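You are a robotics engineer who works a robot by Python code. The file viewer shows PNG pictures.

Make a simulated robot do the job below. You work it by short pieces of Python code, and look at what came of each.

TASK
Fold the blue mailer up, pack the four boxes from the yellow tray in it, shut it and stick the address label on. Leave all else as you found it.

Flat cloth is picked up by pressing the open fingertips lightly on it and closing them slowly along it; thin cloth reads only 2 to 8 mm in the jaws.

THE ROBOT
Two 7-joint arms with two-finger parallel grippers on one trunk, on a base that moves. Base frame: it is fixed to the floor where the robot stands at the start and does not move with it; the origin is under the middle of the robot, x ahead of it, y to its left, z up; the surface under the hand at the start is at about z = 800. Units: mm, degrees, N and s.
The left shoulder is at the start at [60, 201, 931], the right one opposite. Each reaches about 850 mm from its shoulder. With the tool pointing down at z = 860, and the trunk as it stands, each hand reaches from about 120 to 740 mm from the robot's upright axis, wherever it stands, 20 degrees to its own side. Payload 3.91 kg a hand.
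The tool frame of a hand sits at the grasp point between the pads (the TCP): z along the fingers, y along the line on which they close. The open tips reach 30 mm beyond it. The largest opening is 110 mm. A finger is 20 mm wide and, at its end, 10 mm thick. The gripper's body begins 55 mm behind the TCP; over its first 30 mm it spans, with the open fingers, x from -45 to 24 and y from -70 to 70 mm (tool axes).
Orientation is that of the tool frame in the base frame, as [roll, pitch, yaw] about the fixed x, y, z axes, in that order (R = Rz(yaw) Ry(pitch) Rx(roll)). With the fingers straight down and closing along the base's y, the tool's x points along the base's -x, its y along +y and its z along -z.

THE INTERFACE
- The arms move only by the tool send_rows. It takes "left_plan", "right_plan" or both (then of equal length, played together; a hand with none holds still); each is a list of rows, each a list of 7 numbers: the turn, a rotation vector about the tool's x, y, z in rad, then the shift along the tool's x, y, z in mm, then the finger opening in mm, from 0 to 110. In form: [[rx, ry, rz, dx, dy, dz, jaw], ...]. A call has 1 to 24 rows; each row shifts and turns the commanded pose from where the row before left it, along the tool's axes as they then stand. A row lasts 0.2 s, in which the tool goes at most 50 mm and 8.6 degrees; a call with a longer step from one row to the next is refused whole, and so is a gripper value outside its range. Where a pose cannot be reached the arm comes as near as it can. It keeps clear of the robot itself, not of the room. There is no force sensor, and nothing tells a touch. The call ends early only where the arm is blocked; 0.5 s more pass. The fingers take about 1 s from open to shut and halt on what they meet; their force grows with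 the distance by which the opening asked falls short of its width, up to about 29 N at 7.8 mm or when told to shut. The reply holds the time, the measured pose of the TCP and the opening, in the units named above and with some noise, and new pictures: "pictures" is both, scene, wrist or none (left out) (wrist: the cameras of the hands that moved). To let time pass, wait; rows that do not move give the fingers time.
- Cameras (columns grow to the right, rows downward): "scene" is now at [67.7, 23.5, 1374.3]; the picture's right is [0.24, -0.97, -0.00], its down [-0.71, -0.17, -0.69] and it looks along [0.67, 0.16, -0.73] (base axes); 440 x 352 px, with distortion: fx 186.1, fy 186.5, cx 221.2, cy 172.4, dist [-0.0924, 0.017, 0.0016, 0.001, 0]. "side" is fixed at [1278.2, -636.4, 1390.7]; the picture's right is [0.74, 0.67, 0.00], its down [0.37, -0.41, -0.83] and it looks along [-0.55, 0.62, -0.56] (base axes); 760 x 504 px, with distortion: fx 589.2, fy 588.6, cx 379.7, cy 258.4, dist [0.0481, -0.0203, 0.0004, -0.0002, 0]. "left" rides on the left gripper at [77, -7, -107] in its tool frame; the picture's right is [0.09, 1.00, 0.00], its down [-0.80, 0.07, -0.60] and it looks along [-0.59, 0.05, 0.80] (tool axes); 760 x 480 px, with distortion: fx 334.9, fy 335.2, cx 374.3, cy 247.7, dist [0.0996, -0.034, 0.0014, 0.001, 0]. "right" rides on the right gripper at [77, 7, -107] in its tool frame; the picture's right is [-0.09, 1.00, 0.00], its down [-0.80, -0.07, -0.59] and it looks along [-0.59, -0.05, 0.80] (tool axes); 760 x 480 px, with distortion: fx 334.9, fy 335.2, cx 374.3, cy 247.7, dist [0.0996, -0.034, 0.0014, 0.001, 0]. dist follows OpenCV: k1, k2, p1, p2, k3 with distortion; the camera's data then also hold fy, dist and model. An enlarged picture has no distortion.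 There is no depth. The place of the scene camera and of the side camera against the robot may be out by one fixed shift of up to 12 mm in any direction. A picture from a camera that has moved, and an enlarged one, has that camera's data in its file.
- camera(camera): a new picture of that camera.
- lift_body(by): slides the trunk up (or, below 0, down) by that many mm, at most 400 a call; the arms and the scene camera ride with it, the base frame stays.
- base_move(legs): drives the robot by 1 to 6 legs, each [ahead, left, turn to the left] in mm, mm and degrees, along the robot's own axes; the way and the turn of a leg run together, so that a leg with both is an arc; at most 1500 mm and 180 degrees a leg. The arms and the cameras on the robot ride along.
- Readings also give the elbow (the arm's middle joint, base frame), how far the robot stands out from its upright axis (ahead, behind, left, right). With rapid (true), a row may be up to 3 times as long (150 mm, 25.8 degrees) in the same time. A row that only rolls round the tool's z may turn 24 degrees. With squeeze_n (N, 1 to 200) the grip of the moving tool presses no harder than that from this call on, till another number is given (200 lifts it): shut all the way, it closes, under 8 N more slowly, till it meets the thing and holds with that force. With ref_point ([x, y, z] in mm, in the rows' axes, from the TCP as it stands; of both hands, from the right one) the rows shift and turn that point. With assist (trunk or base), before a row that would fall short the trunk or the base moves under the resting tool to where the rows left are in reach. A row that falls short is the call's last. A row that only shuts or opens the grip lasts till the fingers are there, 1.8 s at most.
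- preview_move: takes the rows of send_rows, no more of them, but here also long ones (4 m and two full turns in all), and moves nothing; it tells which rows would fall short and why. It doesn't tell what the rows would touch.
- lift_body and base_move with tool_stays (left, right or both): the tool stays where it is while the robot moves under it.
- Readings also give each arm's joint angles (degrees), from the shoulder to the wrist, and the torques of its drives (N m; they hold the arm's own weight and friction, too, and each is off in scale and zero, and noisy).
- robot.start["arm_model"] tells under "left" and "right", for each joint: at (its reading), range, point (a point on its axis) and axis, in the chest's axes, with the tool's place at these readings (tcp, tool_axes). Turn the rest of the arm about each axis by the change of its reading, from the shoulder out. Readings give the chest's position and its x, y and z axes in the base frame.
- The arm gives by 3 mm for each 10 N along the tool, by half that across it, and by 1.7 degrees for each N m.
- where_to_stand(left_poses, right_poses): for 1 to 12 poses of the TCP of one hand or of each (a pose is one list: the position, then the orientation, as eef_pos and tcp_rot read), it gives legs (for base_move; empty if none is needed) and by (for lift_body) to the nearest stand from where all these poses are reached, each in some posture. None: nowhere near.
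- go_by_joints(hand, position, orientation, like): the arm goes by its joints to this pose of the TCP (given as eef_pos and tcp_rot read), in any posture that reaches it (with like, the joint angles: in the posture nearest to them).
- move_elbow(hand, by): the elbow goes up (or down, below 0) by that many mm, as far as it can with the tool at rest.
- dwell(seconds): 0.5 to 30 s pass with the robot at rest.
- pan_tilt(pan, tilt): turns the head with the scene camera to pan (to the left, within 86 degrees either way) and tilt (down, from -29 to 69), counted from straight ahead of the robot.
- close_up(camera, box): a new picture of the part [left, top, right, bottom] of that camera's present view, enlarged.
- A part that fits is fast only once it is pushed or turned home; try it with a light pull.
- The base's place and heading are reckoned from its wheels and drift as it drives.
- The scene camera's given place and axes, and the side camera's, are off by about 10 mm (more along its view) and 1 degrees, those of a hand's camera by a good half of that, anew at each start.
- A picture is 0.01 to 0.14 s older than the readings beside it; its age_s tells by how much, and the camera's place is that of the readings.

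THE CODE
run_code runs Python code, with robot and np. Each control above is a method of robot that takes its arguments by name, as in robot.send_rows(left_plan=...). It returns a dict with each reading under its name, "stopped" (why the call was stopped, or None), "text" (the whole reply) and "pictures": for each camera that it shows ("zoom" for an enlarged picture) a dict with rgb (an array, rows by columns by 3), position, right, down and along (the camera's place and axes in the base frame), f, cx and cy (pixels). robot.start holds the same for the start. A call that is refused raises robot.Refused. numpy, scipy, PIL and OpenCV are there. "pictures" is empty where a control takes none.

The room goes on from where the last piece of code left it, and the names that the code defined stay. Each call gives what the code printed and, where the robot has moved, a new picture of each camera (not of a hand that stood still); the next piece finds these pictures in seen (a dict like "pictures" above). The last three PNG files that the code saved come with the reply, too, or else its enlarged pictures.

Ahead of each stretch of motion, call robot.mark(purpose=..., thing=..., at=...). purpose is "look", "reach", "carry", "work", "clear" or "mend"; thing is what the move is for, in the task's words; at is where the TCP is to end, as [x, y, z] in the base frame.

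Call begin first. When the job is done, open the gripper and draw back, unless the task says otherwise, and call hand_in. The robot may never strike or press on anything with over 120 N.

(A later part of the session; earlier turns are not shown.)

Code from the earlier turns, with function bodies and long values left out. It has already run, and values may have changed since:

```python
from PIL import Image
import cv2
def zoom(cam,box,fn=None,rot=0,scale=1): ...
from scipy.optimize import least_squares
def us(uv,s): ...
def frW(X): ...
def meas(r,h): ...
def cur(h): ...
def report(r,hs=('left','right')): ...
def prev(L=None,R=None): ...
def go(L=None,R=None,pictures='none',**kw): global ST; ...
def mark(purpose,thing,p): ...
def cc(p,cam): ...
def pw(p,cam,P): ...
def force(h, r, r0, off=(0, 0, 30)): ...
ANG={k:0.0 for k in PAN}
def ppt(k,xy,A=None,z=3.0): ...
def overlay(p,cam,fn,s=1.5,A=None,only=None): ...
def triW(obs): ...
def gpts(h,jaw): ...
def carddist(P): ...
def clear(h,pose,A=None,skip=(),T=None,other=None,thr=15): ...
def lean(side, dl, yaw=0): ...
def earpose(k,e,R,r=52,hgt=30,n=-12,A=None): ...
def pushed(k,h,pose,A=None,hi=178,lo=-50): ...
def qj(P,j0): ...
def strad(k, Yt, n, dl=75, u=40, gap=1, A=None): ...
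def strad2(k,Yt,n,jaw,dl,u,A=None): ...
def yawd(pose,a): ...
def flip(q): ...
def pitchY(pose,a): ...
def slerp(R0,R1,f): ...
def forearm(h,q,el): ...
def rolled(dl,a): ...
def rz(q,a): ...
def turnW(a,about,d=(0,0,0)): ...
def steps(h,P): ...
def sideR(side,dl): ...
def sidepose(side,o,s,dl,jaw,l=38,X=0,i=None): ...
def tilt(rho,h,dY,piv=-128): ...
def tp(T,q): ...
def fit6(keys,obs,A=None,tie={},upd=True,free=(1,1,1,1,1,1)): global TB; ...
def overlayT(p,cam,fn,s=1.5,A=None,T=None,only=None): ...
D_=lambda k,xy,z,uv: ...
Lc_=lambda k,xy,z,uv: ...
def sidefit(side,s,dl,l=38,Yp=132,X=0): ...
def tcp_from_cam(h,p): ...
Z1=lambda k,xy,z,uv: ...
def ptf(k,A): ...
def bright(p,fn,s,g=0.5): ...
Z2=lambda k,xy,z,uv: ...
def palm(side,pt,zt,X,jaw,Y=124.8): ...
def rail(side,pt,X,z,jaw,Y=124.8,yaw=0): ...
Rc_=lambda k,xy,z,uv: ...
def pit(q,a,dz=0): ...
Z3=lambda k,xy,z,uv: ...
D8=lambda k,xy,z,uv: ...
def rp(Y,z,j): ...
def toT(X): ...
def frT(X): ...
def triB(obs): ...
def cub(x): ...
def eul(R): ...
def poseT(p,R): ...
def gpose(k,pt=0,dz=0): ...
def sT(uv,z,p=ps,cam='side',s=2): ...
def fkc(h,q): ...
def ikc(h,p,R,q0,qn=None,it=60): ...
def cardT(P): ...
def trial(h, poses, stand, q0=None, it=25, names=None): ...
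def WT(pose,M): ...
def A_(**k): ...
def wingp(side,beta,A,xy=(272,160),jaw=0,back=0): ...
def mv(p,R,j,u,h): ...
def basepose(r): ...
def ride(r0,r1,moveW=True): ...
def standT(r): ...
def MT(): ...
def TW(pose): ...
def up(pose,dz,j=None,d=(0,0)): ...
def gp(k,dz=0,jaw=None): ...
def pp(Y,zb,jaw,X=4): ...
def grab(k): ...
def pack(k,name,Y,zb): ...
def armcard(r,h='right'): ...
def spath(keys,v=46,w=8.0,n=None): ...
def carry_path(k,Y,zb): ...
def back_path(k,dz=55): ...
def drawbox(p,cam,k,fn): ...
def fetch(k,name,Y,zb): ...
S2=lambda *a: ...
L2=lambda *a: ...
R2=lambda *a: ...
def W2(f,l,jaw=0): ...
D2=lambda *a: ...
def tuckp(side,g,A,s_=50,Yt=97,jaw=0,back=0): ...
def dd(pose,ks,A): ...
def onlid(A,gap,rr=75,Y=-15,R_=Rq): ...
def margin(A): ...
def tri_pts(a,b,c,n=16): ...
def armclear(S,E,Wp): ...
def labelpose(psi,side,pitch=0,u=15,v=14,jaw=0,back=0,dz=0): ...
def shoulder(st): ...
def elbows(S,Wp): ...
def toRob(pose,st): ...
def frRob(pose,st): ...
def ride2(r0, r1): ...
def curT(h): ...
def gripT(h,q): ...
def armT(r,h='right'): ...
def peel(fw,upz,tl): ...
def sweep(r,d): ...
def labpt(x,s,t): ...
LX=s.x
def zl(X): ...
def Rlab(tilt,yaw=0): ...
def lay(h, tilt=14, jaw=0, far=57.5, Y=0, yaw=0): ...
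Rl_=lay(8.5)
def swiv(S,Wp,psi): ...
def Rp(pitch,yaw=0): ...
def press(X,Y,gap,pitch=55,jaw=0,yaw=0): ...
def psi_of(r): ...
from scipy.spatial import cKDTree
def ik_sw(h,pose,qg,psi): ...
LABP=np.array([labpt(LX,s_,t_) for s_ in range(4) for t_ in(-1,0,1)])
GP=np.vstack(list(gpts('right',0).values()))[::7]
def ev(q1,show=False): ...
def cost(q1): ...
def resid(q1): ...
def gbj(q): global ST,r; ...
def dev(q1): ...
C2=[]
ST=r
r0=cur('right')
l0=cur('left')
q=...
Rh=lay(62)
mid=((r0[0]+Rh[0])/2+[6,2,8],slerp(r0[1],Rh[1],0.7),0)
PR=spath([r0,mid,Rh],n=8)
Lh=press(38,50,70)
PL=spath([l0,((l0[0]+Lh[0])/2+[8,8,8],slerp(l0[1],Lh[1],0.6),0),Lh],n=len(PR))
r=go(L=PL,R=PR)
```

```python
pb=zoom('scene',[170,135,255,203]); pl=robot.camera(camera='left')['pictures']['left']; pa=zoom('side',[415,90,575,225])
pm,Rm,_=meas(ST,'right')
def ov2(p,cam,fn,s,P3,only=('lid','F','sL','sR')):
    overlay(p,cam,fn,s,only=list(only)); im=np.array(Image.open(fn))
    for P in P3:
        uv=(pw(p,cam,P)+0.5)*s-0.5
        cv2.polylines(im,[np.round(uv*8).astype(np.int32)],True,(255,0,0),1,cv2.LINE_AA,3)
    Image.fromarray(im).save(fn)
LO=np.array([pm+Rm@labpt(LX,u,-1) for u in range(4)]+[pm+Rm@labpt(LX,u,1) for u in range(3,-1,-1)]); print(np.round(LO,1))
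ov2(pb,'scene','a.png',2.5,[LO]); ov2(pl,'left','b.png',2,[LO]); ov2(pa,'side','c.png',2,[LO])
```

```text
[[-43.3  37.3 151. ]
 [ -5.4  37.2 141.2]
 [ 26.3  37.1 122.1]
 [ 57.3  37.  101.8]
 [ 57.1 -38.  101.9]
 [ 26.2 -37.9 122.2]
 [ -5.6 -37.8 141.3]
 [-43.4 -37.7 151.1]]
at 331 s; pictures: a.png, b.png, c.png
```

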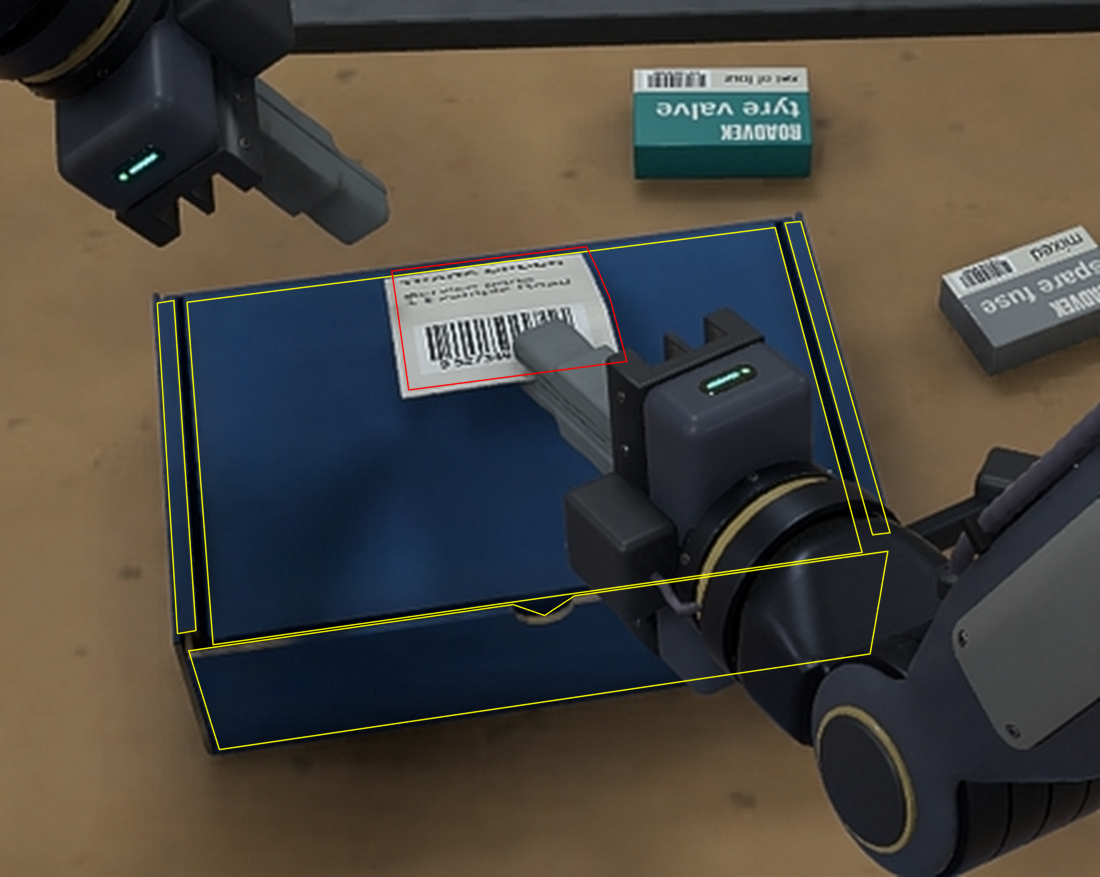

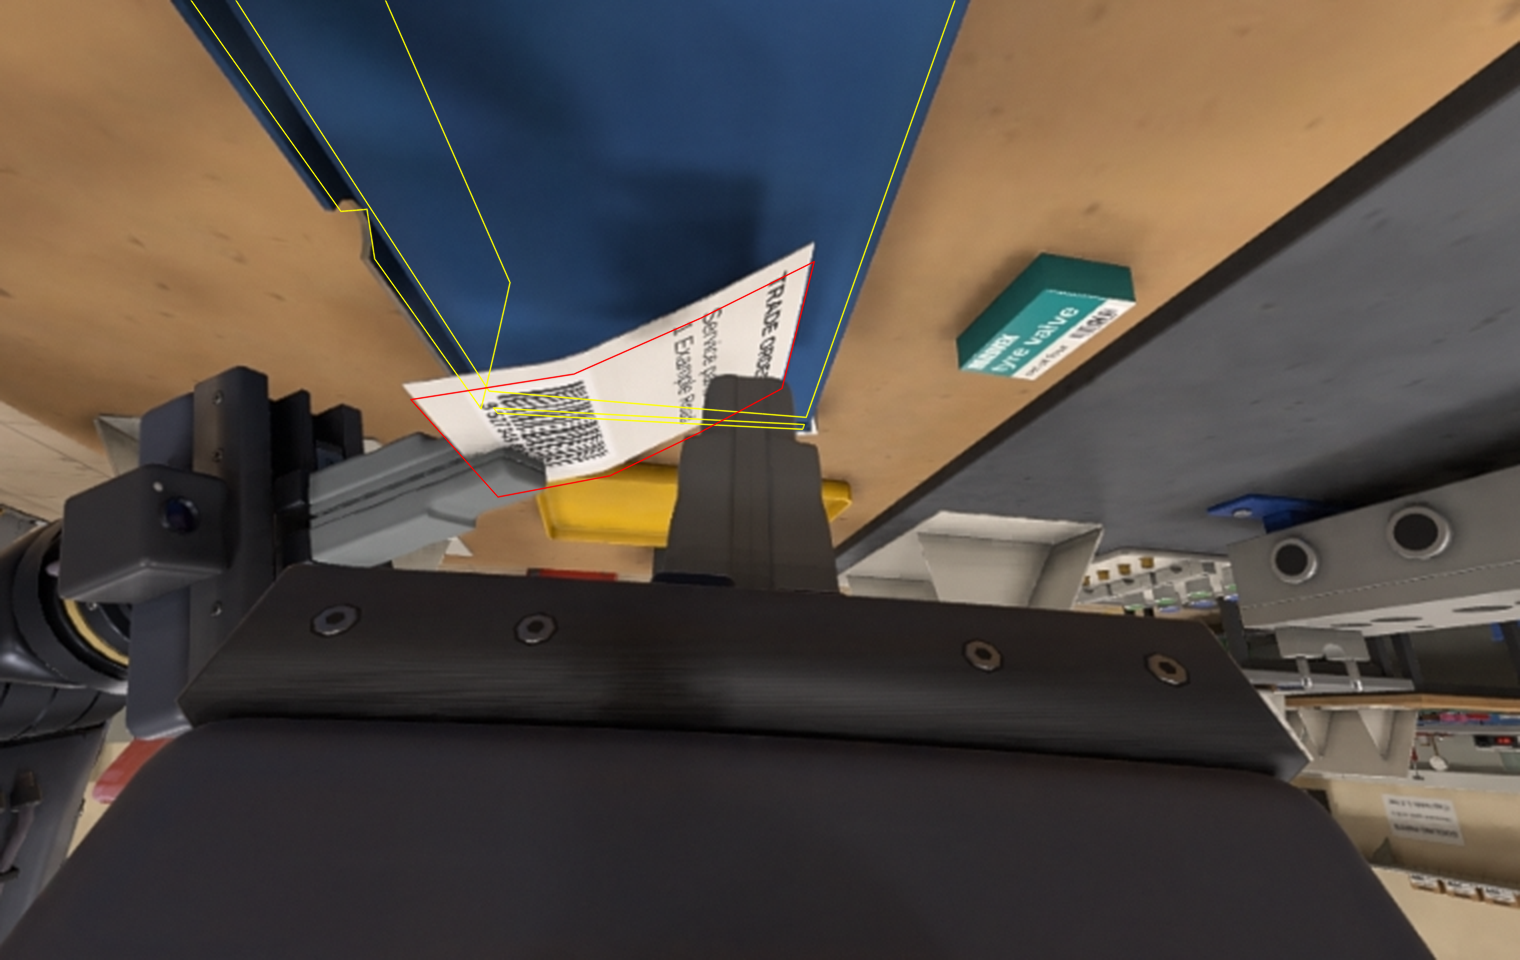

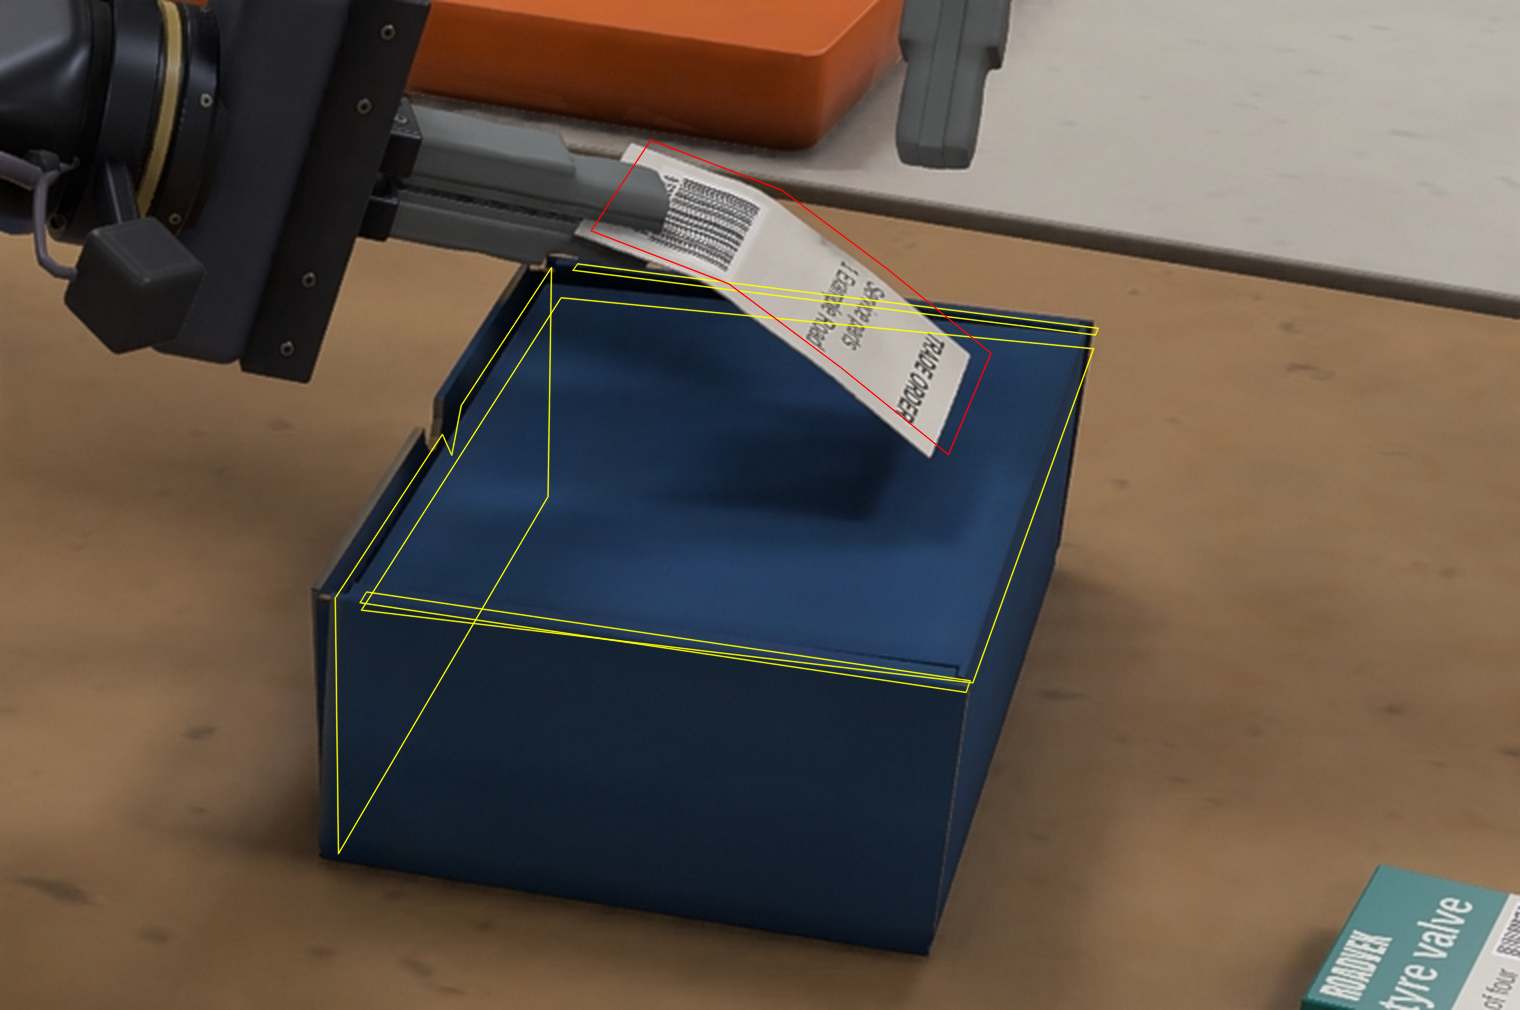

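```python
print(triW([S2((385,277)),L2((815,243))]),triW([S2((403,398)),L2((403,385))]))
print('notch L',triW([S2((515,613)),L2((332,210))]),'model',np.ravel(ppt('F',(-157.7,10),ANG,1.5)))
for n,uv in [('lid back',(969,0)),('lid back2',(823,400)),('lid front',(232,0)),('lid front2',(466,370))]:
    q=cc(pl,'left'); 
    s=least_squares(lambda x:pw(pl,'left',np.array([x[0],x[1],zl(x[0])]))[0]-us(uv,2),[0,0]); print(n,np.round(s.x,1))
for n,uv in [('sL back outer',(157,297)),('sR back outer',(803,215)),('F top L',(186,652))]:
    s=least_squares(lambda x:pw(pb,'scene',np.array([x[0],x[1],80.5 if n[0]=='s' else 76.7]))[0]-us(uv,2.5),[0,0]); print(n,np.round(s.x,1))
```

```text
(array([57.3, 39.8, 98.3]), array([0.3, 0.3])) (array([-44.5,  39.5, 148.4]), array([0., 0.]))
notch L (array([-88.9,  10.4,  75.8]), array([0.3, 0.3])) model [-87.3  10.   76.5]
lid back [81.  91.8]
lid back2 [ 83.2 -91.8]
lid front [-79.1  72.4]
lid front2 [-82.7 -92.1]
sL back outer [ 78.7 128.3]
sR back outer [  78.8 -129. ]
F top L [-86.4 126.3]
at 331 s; pictures: none, as the robot has not moved
```

```python
def lay2(h,jaw=0): 
    p=lay(h-1.5,far=57.0,Y=-1.5,jaw=jaw); return (p[0]+[0,0,1.5],p[1],p[2])
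PR=[lay2(h) for h in (55,48,43,38,32,26,20,15,12,10.5)]
PL=[press(37,y,g) for y,g in [(49,69),(46,66),(41,62),(35,56),(28,50),(21,43),(14,35),(8,27),(4,20),(1,13)]]
for a,b in zip(PL,PR): print(np.round(b[0],1),clear('right',b,thr=10),clear('left',a,other=b,thr=5))
mark('carry','address label',PR[-1][0])
r=go(L=PL,R=PR); rfree=r; print(psi_of(r))
if not r['stopped']:
    PL=[press(37,0,g) for g in (7,3,0,-1.5)]
    mark('work','address label: press its far end on the lid',PL[-1][0])
    r=go(L=PL); print(force('left',r,rfree))
```

```text
[-54.5 -22.9 145. ] [] []
[-54.5 -22.9 138. ] [] []
[-54.5 -22.9 133. ] [] []
[-55.9 -22.9 128. ] [] []
[-58.9 -22.9 122. ] [] []
[-61.3 -22.9 116. ] [] []
[-63.1 -22.9 110. ] [] []
[-64.2 -22.9 105. ] [] []
[-64.6 -22.9 102. ] [(9.8, 'f+', 'lid')] []
[-64.8 -22.9 100.5] [(8.3, 'f+', 'lid')] []
left tcp [ 37.5  11.7 121. ] err [1.4 1.2 1.1] rot err [0.1 0.  0.1] jaw 0.0 q [  -8   72  -20   52 -140  -56   78] tau [ -7.  -19.5   0.6  -5.2   0.6   0.    0. ]
right tcp [-65.1 -22.9 102. ] err [-0.3 -0.1  1.5] rot err [-0.1  0.3 -0. ] jaw 0.3 q [ -8  75  -3 101 -23 -64 -97] tau [ -5.4 -15.    2.5  -1.7  -0.2  -1.1   0.1]
t 333.7 chest z 1146.5 stopped None
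(19, 145)
left tcp [ 37.   11.3 109.1] err [0.9 1.7 3.7] rot err [-0.  0.  0.] jaw 0.0 q [  -7   73  -19   52 -139  -55   77] tau [ -5.4 -16.2  -0.2  -4.3   0.1   0.5   0. ]
right tcp [-65.1 -22.8 102.3] err [-0.3  0.   1.8] rot err [-0.1  0.3 -0.1] jaw 0.3 q [ -8  75  -3 101 -23 -64 -97] tau [ -5.4 -14.4   2.8  -1.9  -0.3  -1.    0.2]
t 334.7 chest z 1146.6 stopped None
[ 1.6 -0.4 -6.1]
at 335 s; pictures: scene, right, left, side
```

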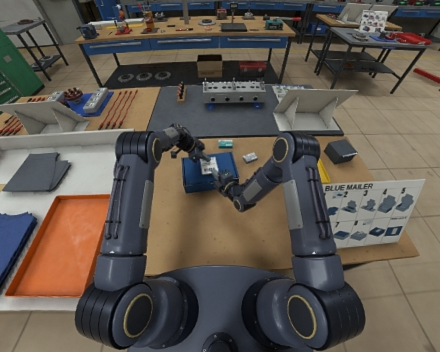

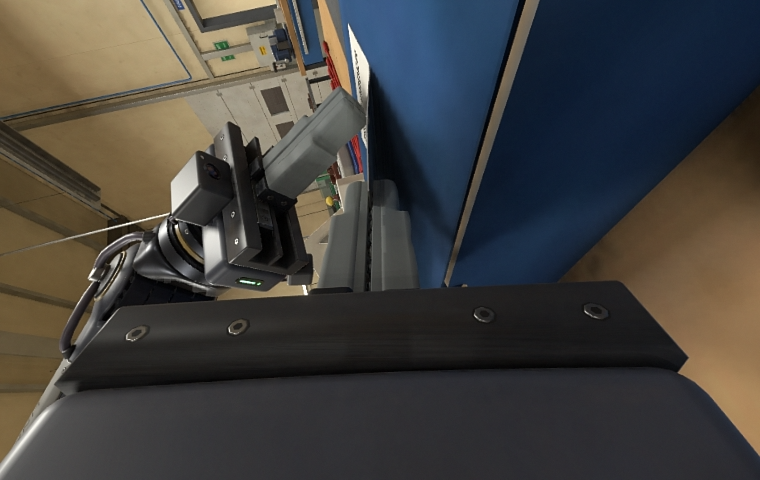

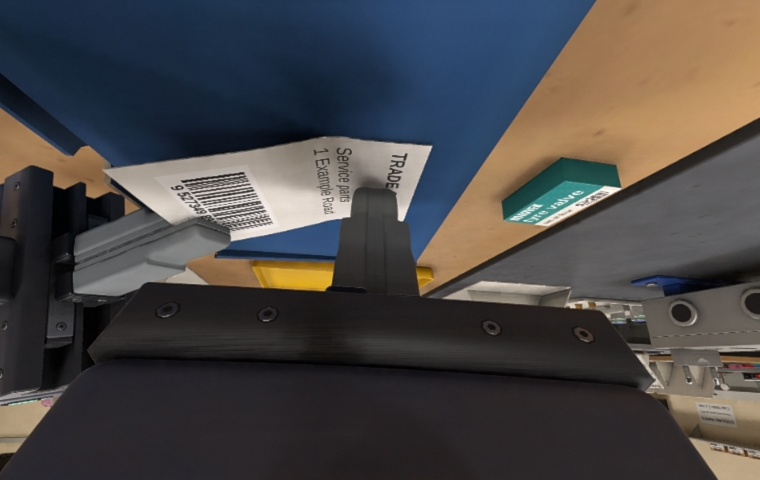

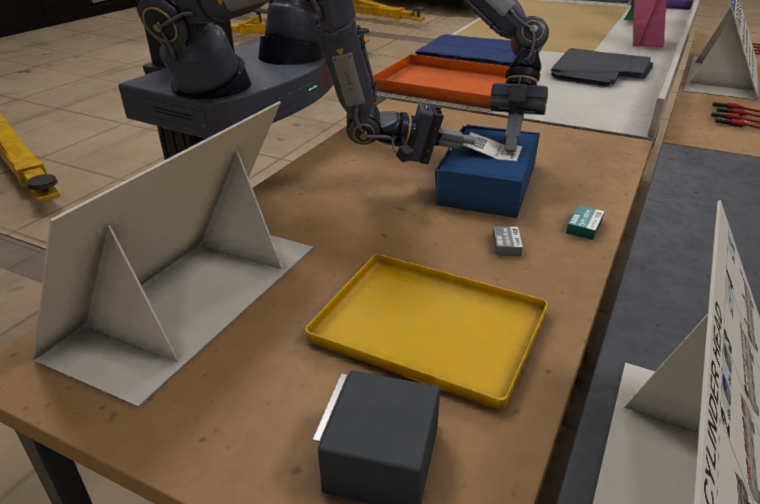

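```python
pa=zoom('side',[420,105,550,195],'c.png',scale=2); pb=zoom('scene',[175,140,250,200],'a.png',scale=2.5)
pl=robot.camera(camera='left')['pictures']['left']; Image.fromarray(pl['rgb']).resize((1520,960),Image.LANCZOS).save('b.png')
```

```text
at 335 s; pictures: c.png, a.png, b.png
```

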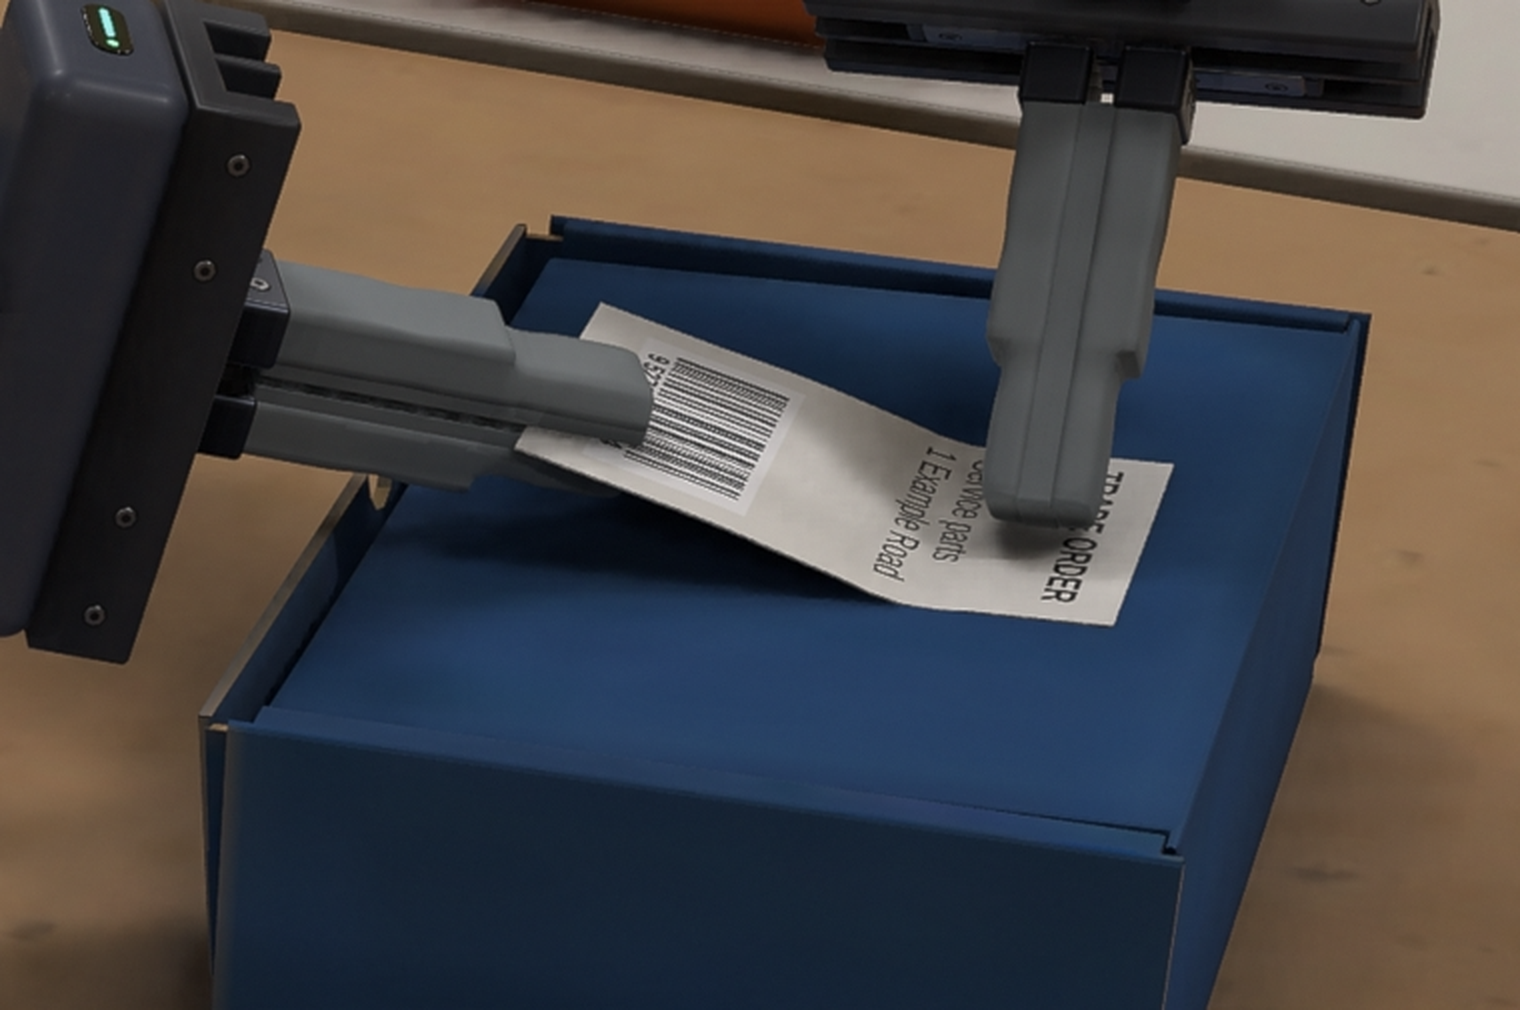

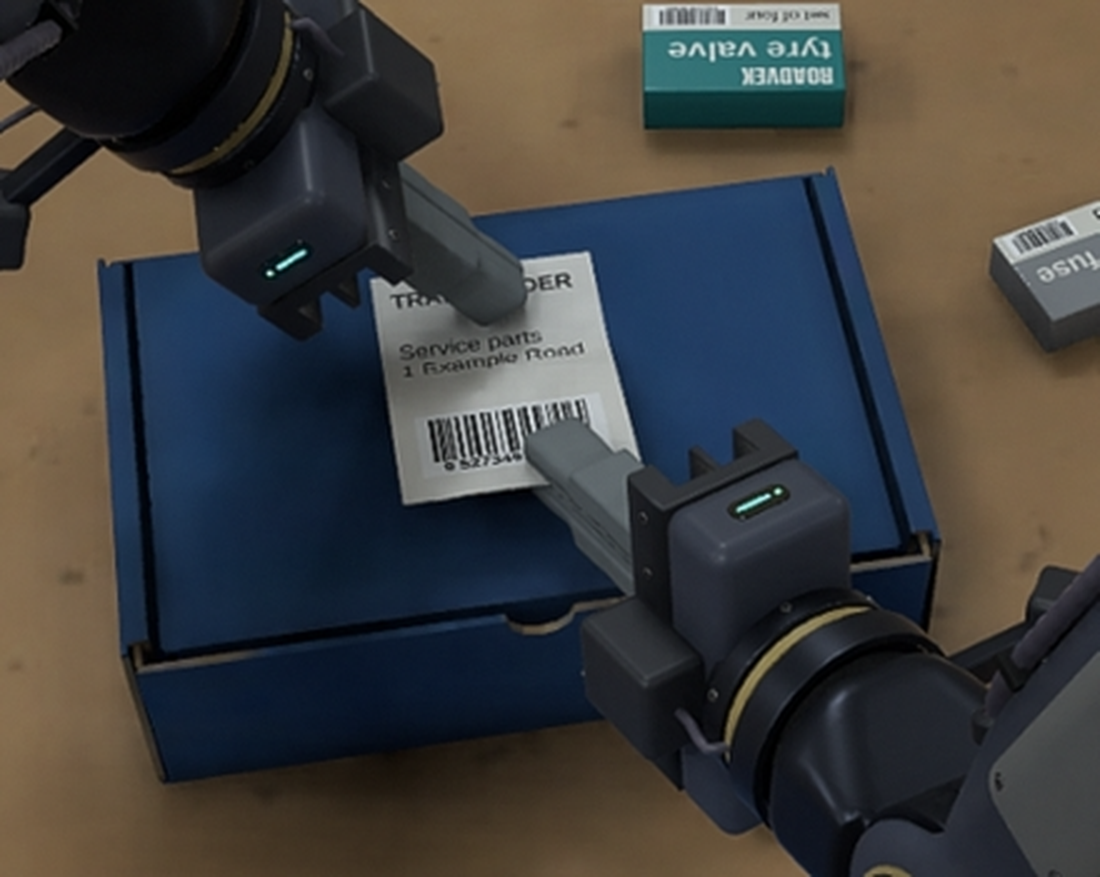

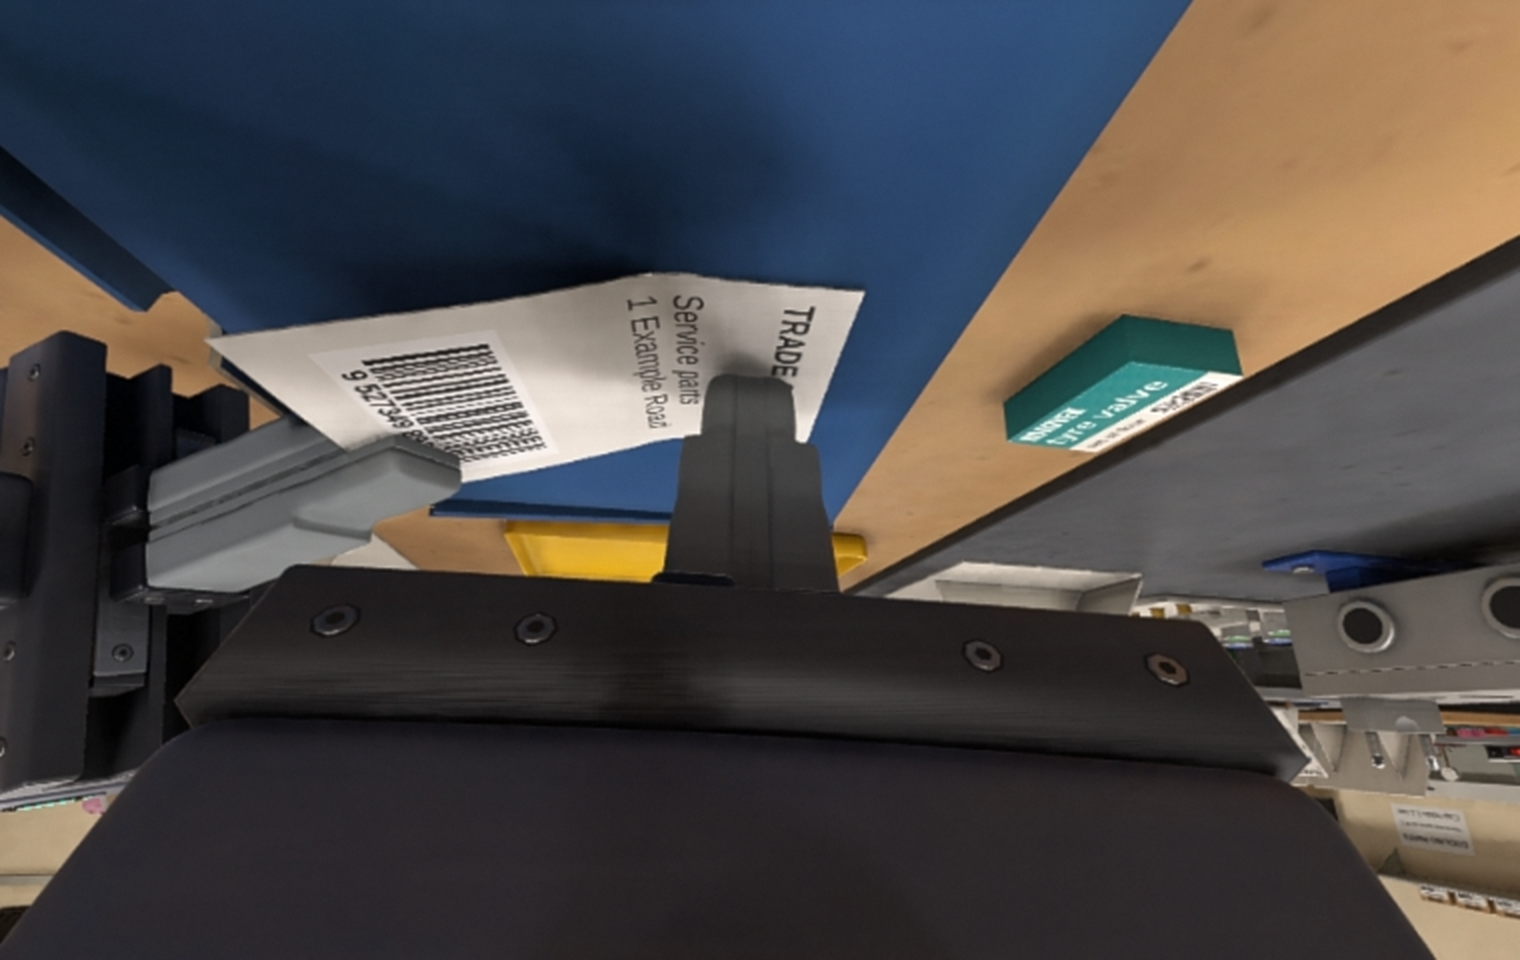

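```python
p,R_,_=cur('right')
PR=[(p,R_,8.)]+[(p+np.array(d,float),R_,j) for d,j in [((-6,-1,0),8),((-15,-3,0),8),((-28,-6,1),8),((-45,-11,4),8),((-64,-18,13),8),((-82,-28,30),20),((-96,-40,55),35),((-104,-50,80),45),((-107,-55,95),50)]]
for b in PR: print(clear('right',b,thr=10,other=cur('left')))
S=armT(ST)[0]
for P in PR[3::2]:
    Wq=toT(frW(P[0]-205*P[1][:,2])); print(np.round(Wq),[round(armclear(S,swiv(S,Wq,psi),Wq)) for psi in (20,30,45,60,70,80)])
prev(R=PR)
mark('clear','address label',PR[-1][0])
r=go(R=PR); print(psi_of(r),force('left',r,rfree))
```

```text
[(4.5, 'f+', 'lid'), (9.2, 'f+', 'F')]
[(4.7, 'f+', 'lid'), (7.7, 'f+', 'F')]
[(5.0, 'f+', 'lid'), (5.6, 'f+', 'F'), (8.4, 'f+', 'tuck')]
[(4.1, 'f+', 'F'), (6.4, 'f+', 'lid')]
[(6.2, 'f+', 'F')]
[]
[]
[]
[]
[]
[486.  72. 147.] [138, 109, 62, 19, 5, -1]
[453.  54. 159.] [130, 103, 60, 25, 17, 14]
[425.  27. 201.] [126, 106, 75, 53, 47, 44]
[417.  10. 241.] [131, 118, 96, 78, 71, 67]
preview 10 every row is in reach
left tcp [ 37.   11.3 109.1] err [0.9 1.7 3.7] rot err [-0.   0.1 -0.1] jaw 0.0 q [  -7   74  -19   52 -139  -55   77] tau [ -5.8 -16.7  -0.3  -3.9   0.    0.5   0.1]
right tcp [-171.9  -80.   195.4] err [-0.1 -2.2 -0.1] rot err [-0.   0.4 -0.1] jaw 50.3 q [ -6  54  -6 130 -28 -72 -99] tau [ -3.6 -11.1   2.   -1.1  -0.3  -1.1   0.1]
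t 337.7 chest z 1146.4 stopped None
(16, 133) [ 1.5 -0.2 -5.7]
at 338 s; pictures: scene, right, side
```

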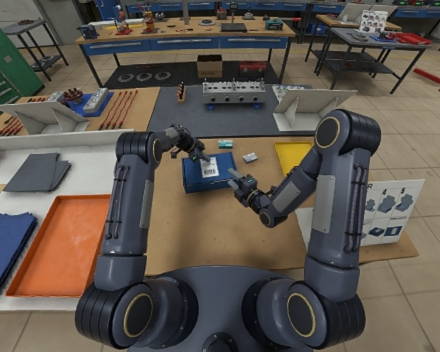

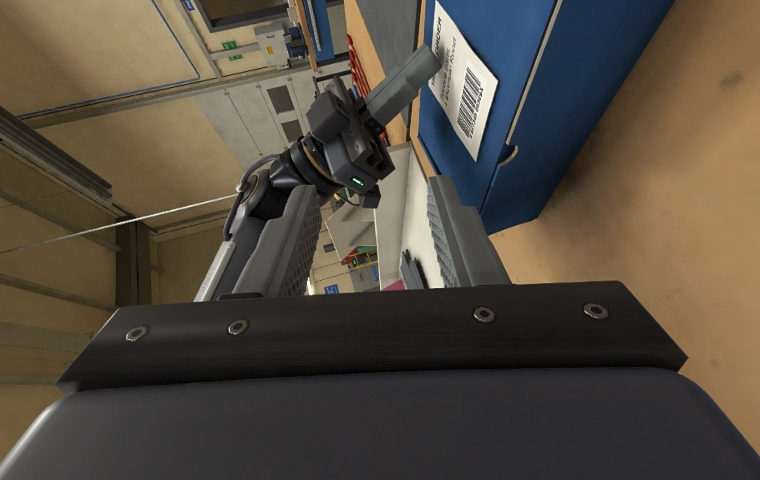

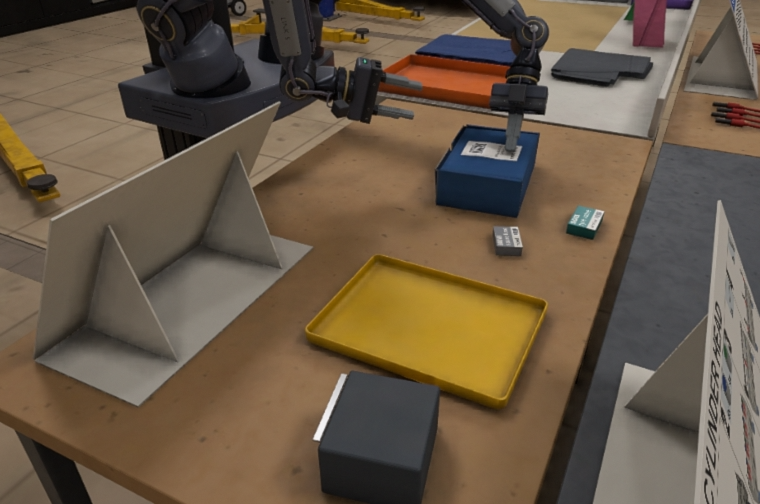

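```python
pa=zoom('side',[420,105,550,195],'c.png',scale=2); pr=zoom('right',[400,0,580,200],'a.png',scale=2)
pl=robot.camera(camera='left')['pictures']['left']; Image.fromarray(pl['rgb']).resize((1520,960),Image.LANCZOS).save('b.png')
```

```text
at 338 s; pictures: c.png, a.png, b.png
```

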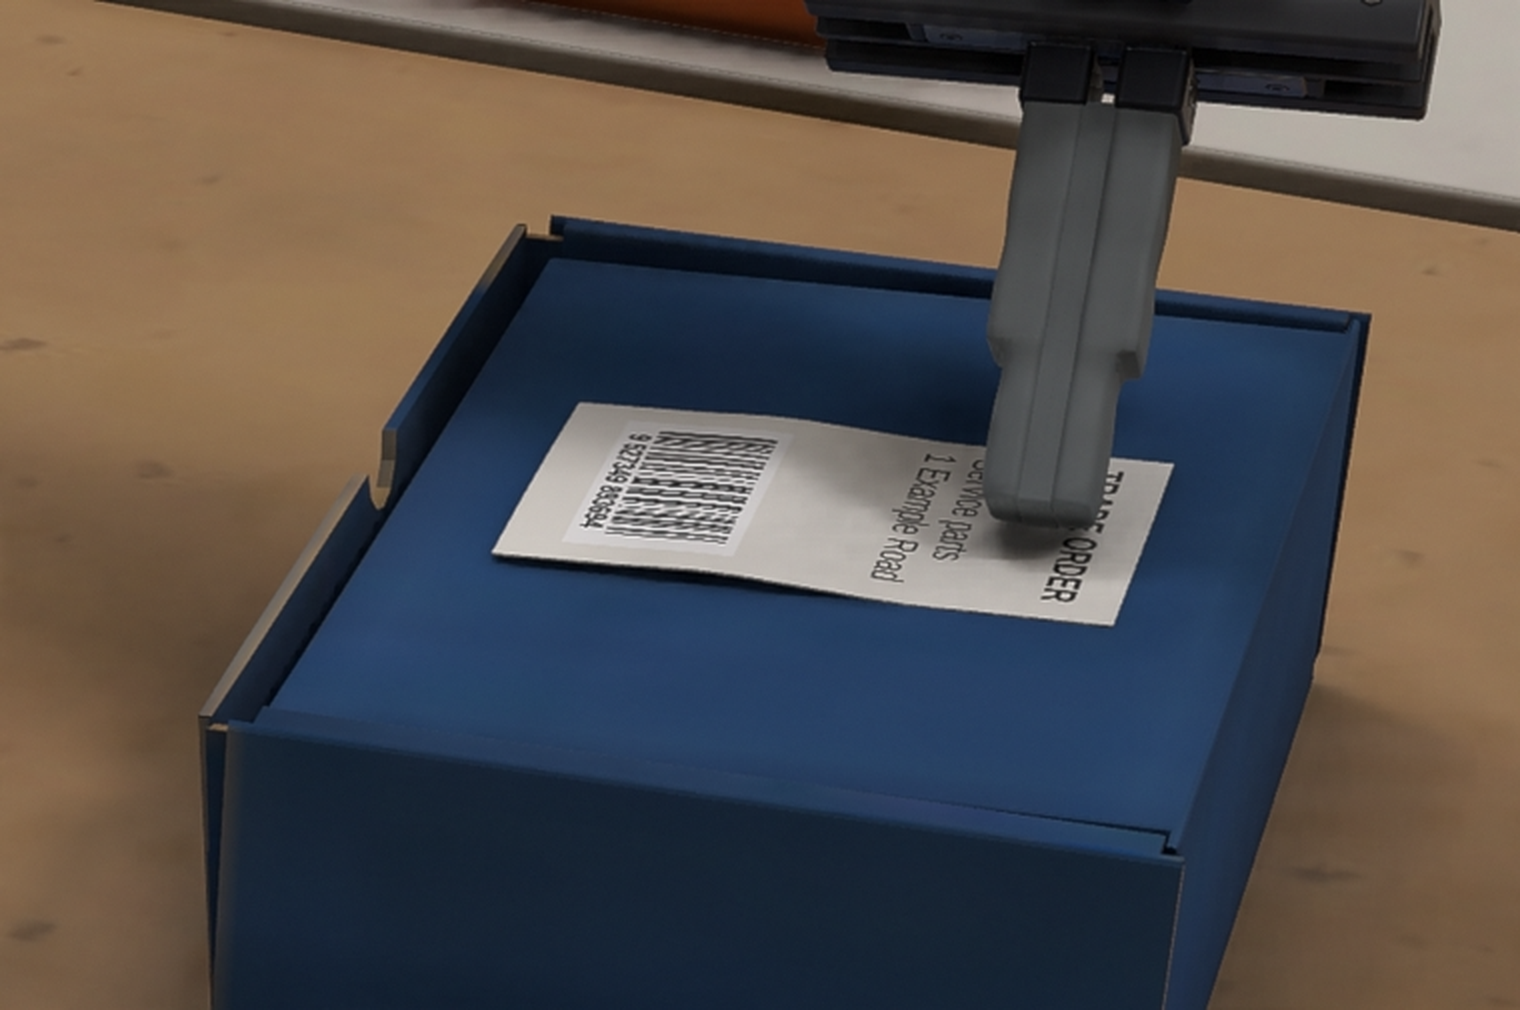

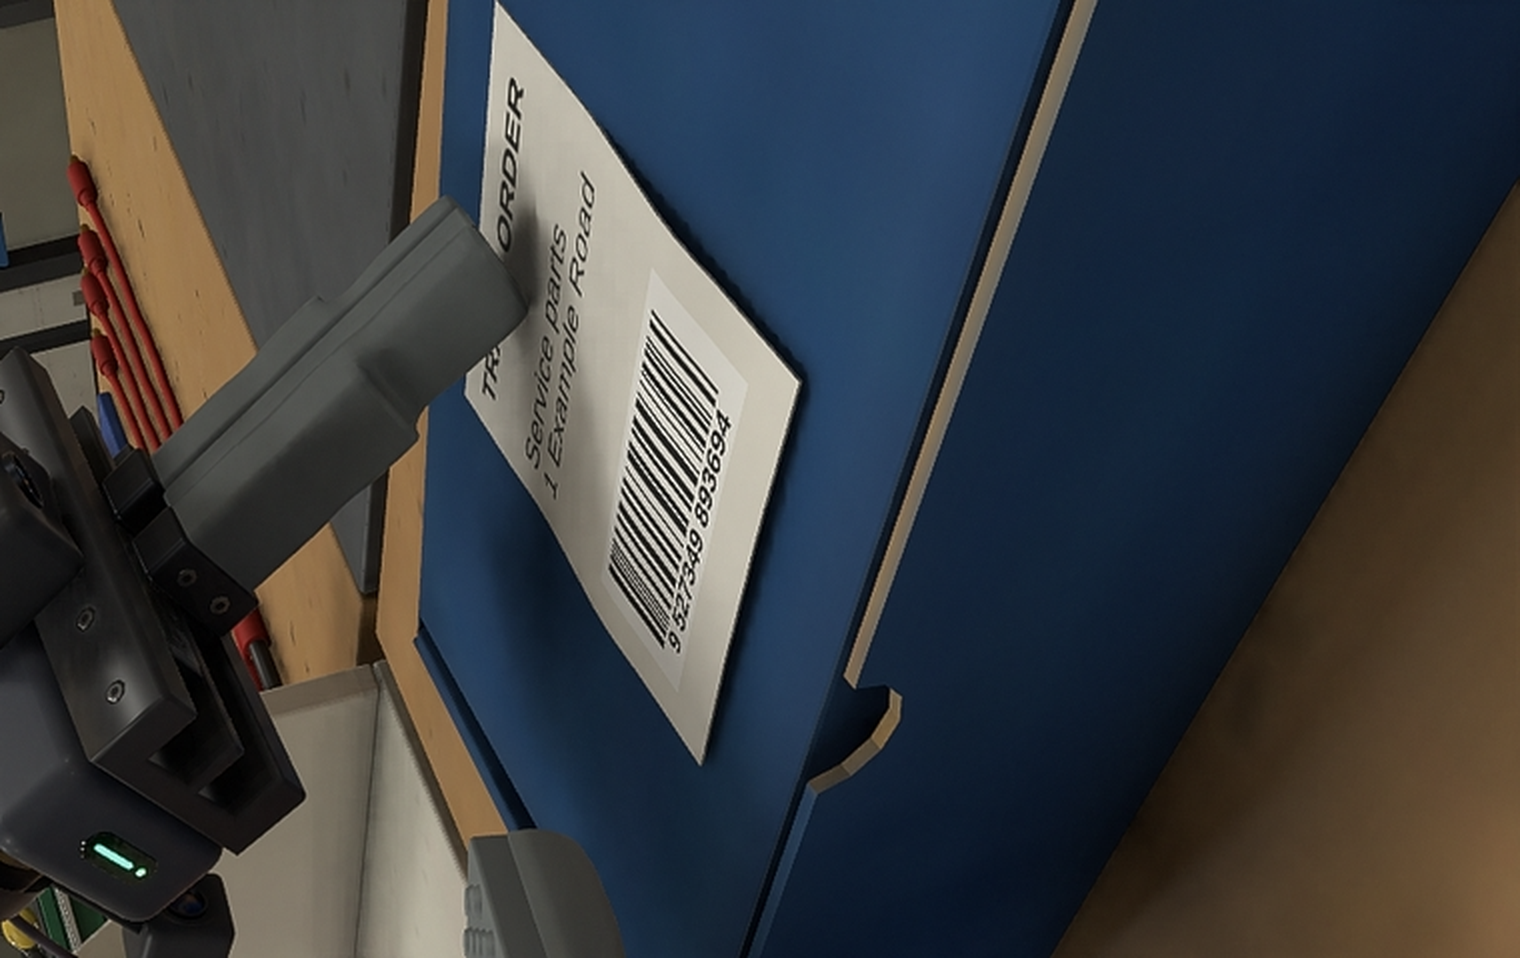

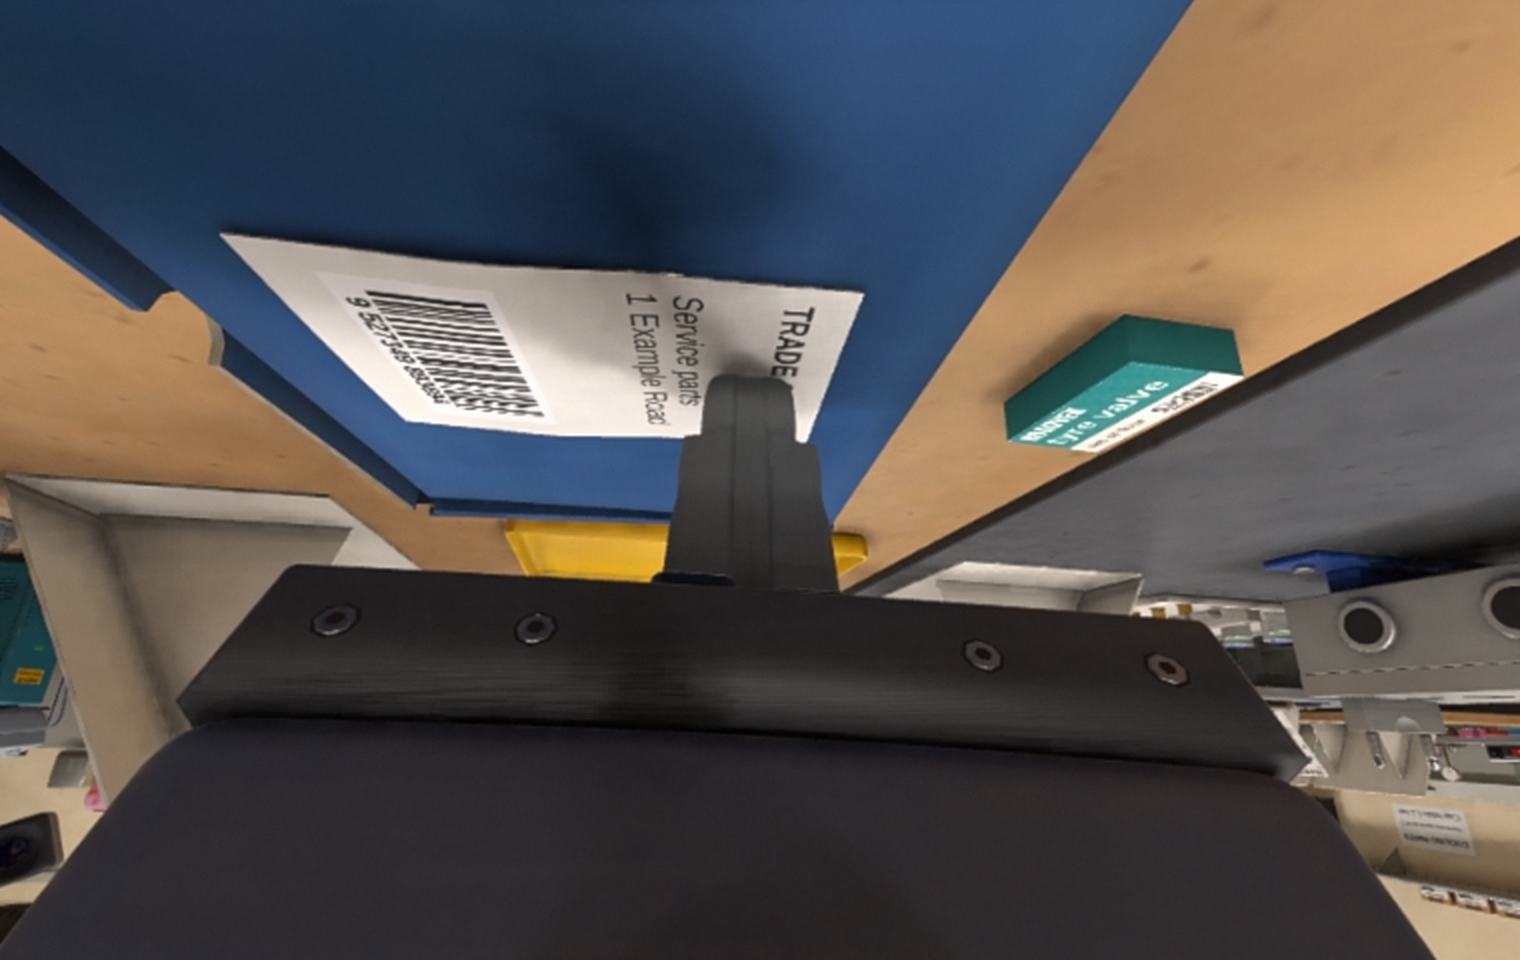

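```python
def dab(x0,x1): return [press(x0,0,4),press(x0-4,0,9),press((x0+x1)/2,0,12),press(x1+2,0,9),press(x1,0,3),press(x1,0,-1),press(x1,0,-2.5),press(x1,0,-2.5),press(x1,0,-2.5)]
PL=dab(37,-2); mark('work','address label: press its middle on the lid',PL[-1][0])
r=go(L=PL); print(force('left',r,rfree))
if not r['stopped']:
    PL=dab(-2,-39); mark('work','address label: press its near end on the lid',PL[-1][0])
    r=go(L=PL); print(force('left',r,rfree))
pa=zoom('side',[420,105,550,195],'c.png',scale=2); pr=zoom('right',[400,0,580,200],'a.png',scale=2)
pl=robot.camera(camera='left')['pictures']['left']; Image.fromarray(pl['rgb']).resize((1520,960),Image.LANCZOS).save('b.png')
```

```text
left tcp [ -1.2  10.7 109.1] err [1.7 1.2 5.9] rot err [-0.3 -0.  -0. ] jaw 0.0 q [  -9   68  -18   65 -137  -48   71] tau [ -5.4 -14.1  -0.2  -3.4  -0.1   0.3   0.1]
right tcp [-171.8  -80.   195.1] err [ 0.1 -2.1 -0.4] rot err [ 0.   0.3 -0.1] jaw 50.3 q [ -6  54  -6 130 -28 -72 -99] tau [ -4.2 -11.4   2.   -1.   -0.3  -1.    0.2]
t 339.5 chest z 1146.4 stopped None
[ 0.5 -1.3 -9.5]
left tcp [-38.6  10.9 107.8] err [1.3 1.3 5.7] rot err [-0.3 -0.   0.1] jaw 0.0 q [  -9   63  -16   76 -136  -42   68] tau [ -5.2 -13.4   0.4  -3.   -0.1   0.4   0. ]
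right tcp [-171.8  -80.   195.1] err [ 0.1 -2.1 -0.4] rot err [-0.   0.4 -0.1] jaw 50.3 q [ -6  54  -6 130 -28 -72 -99] tau [ -4.1 -11.6   1.8  -0.9  -0.3  -1.    0.2]
t 341.4 chest z 1147.1 stopped None
[  0.3  -2.2 -11.3]
at 341 s; pictures: scene, left, side, c.png, a.png, b.png
```

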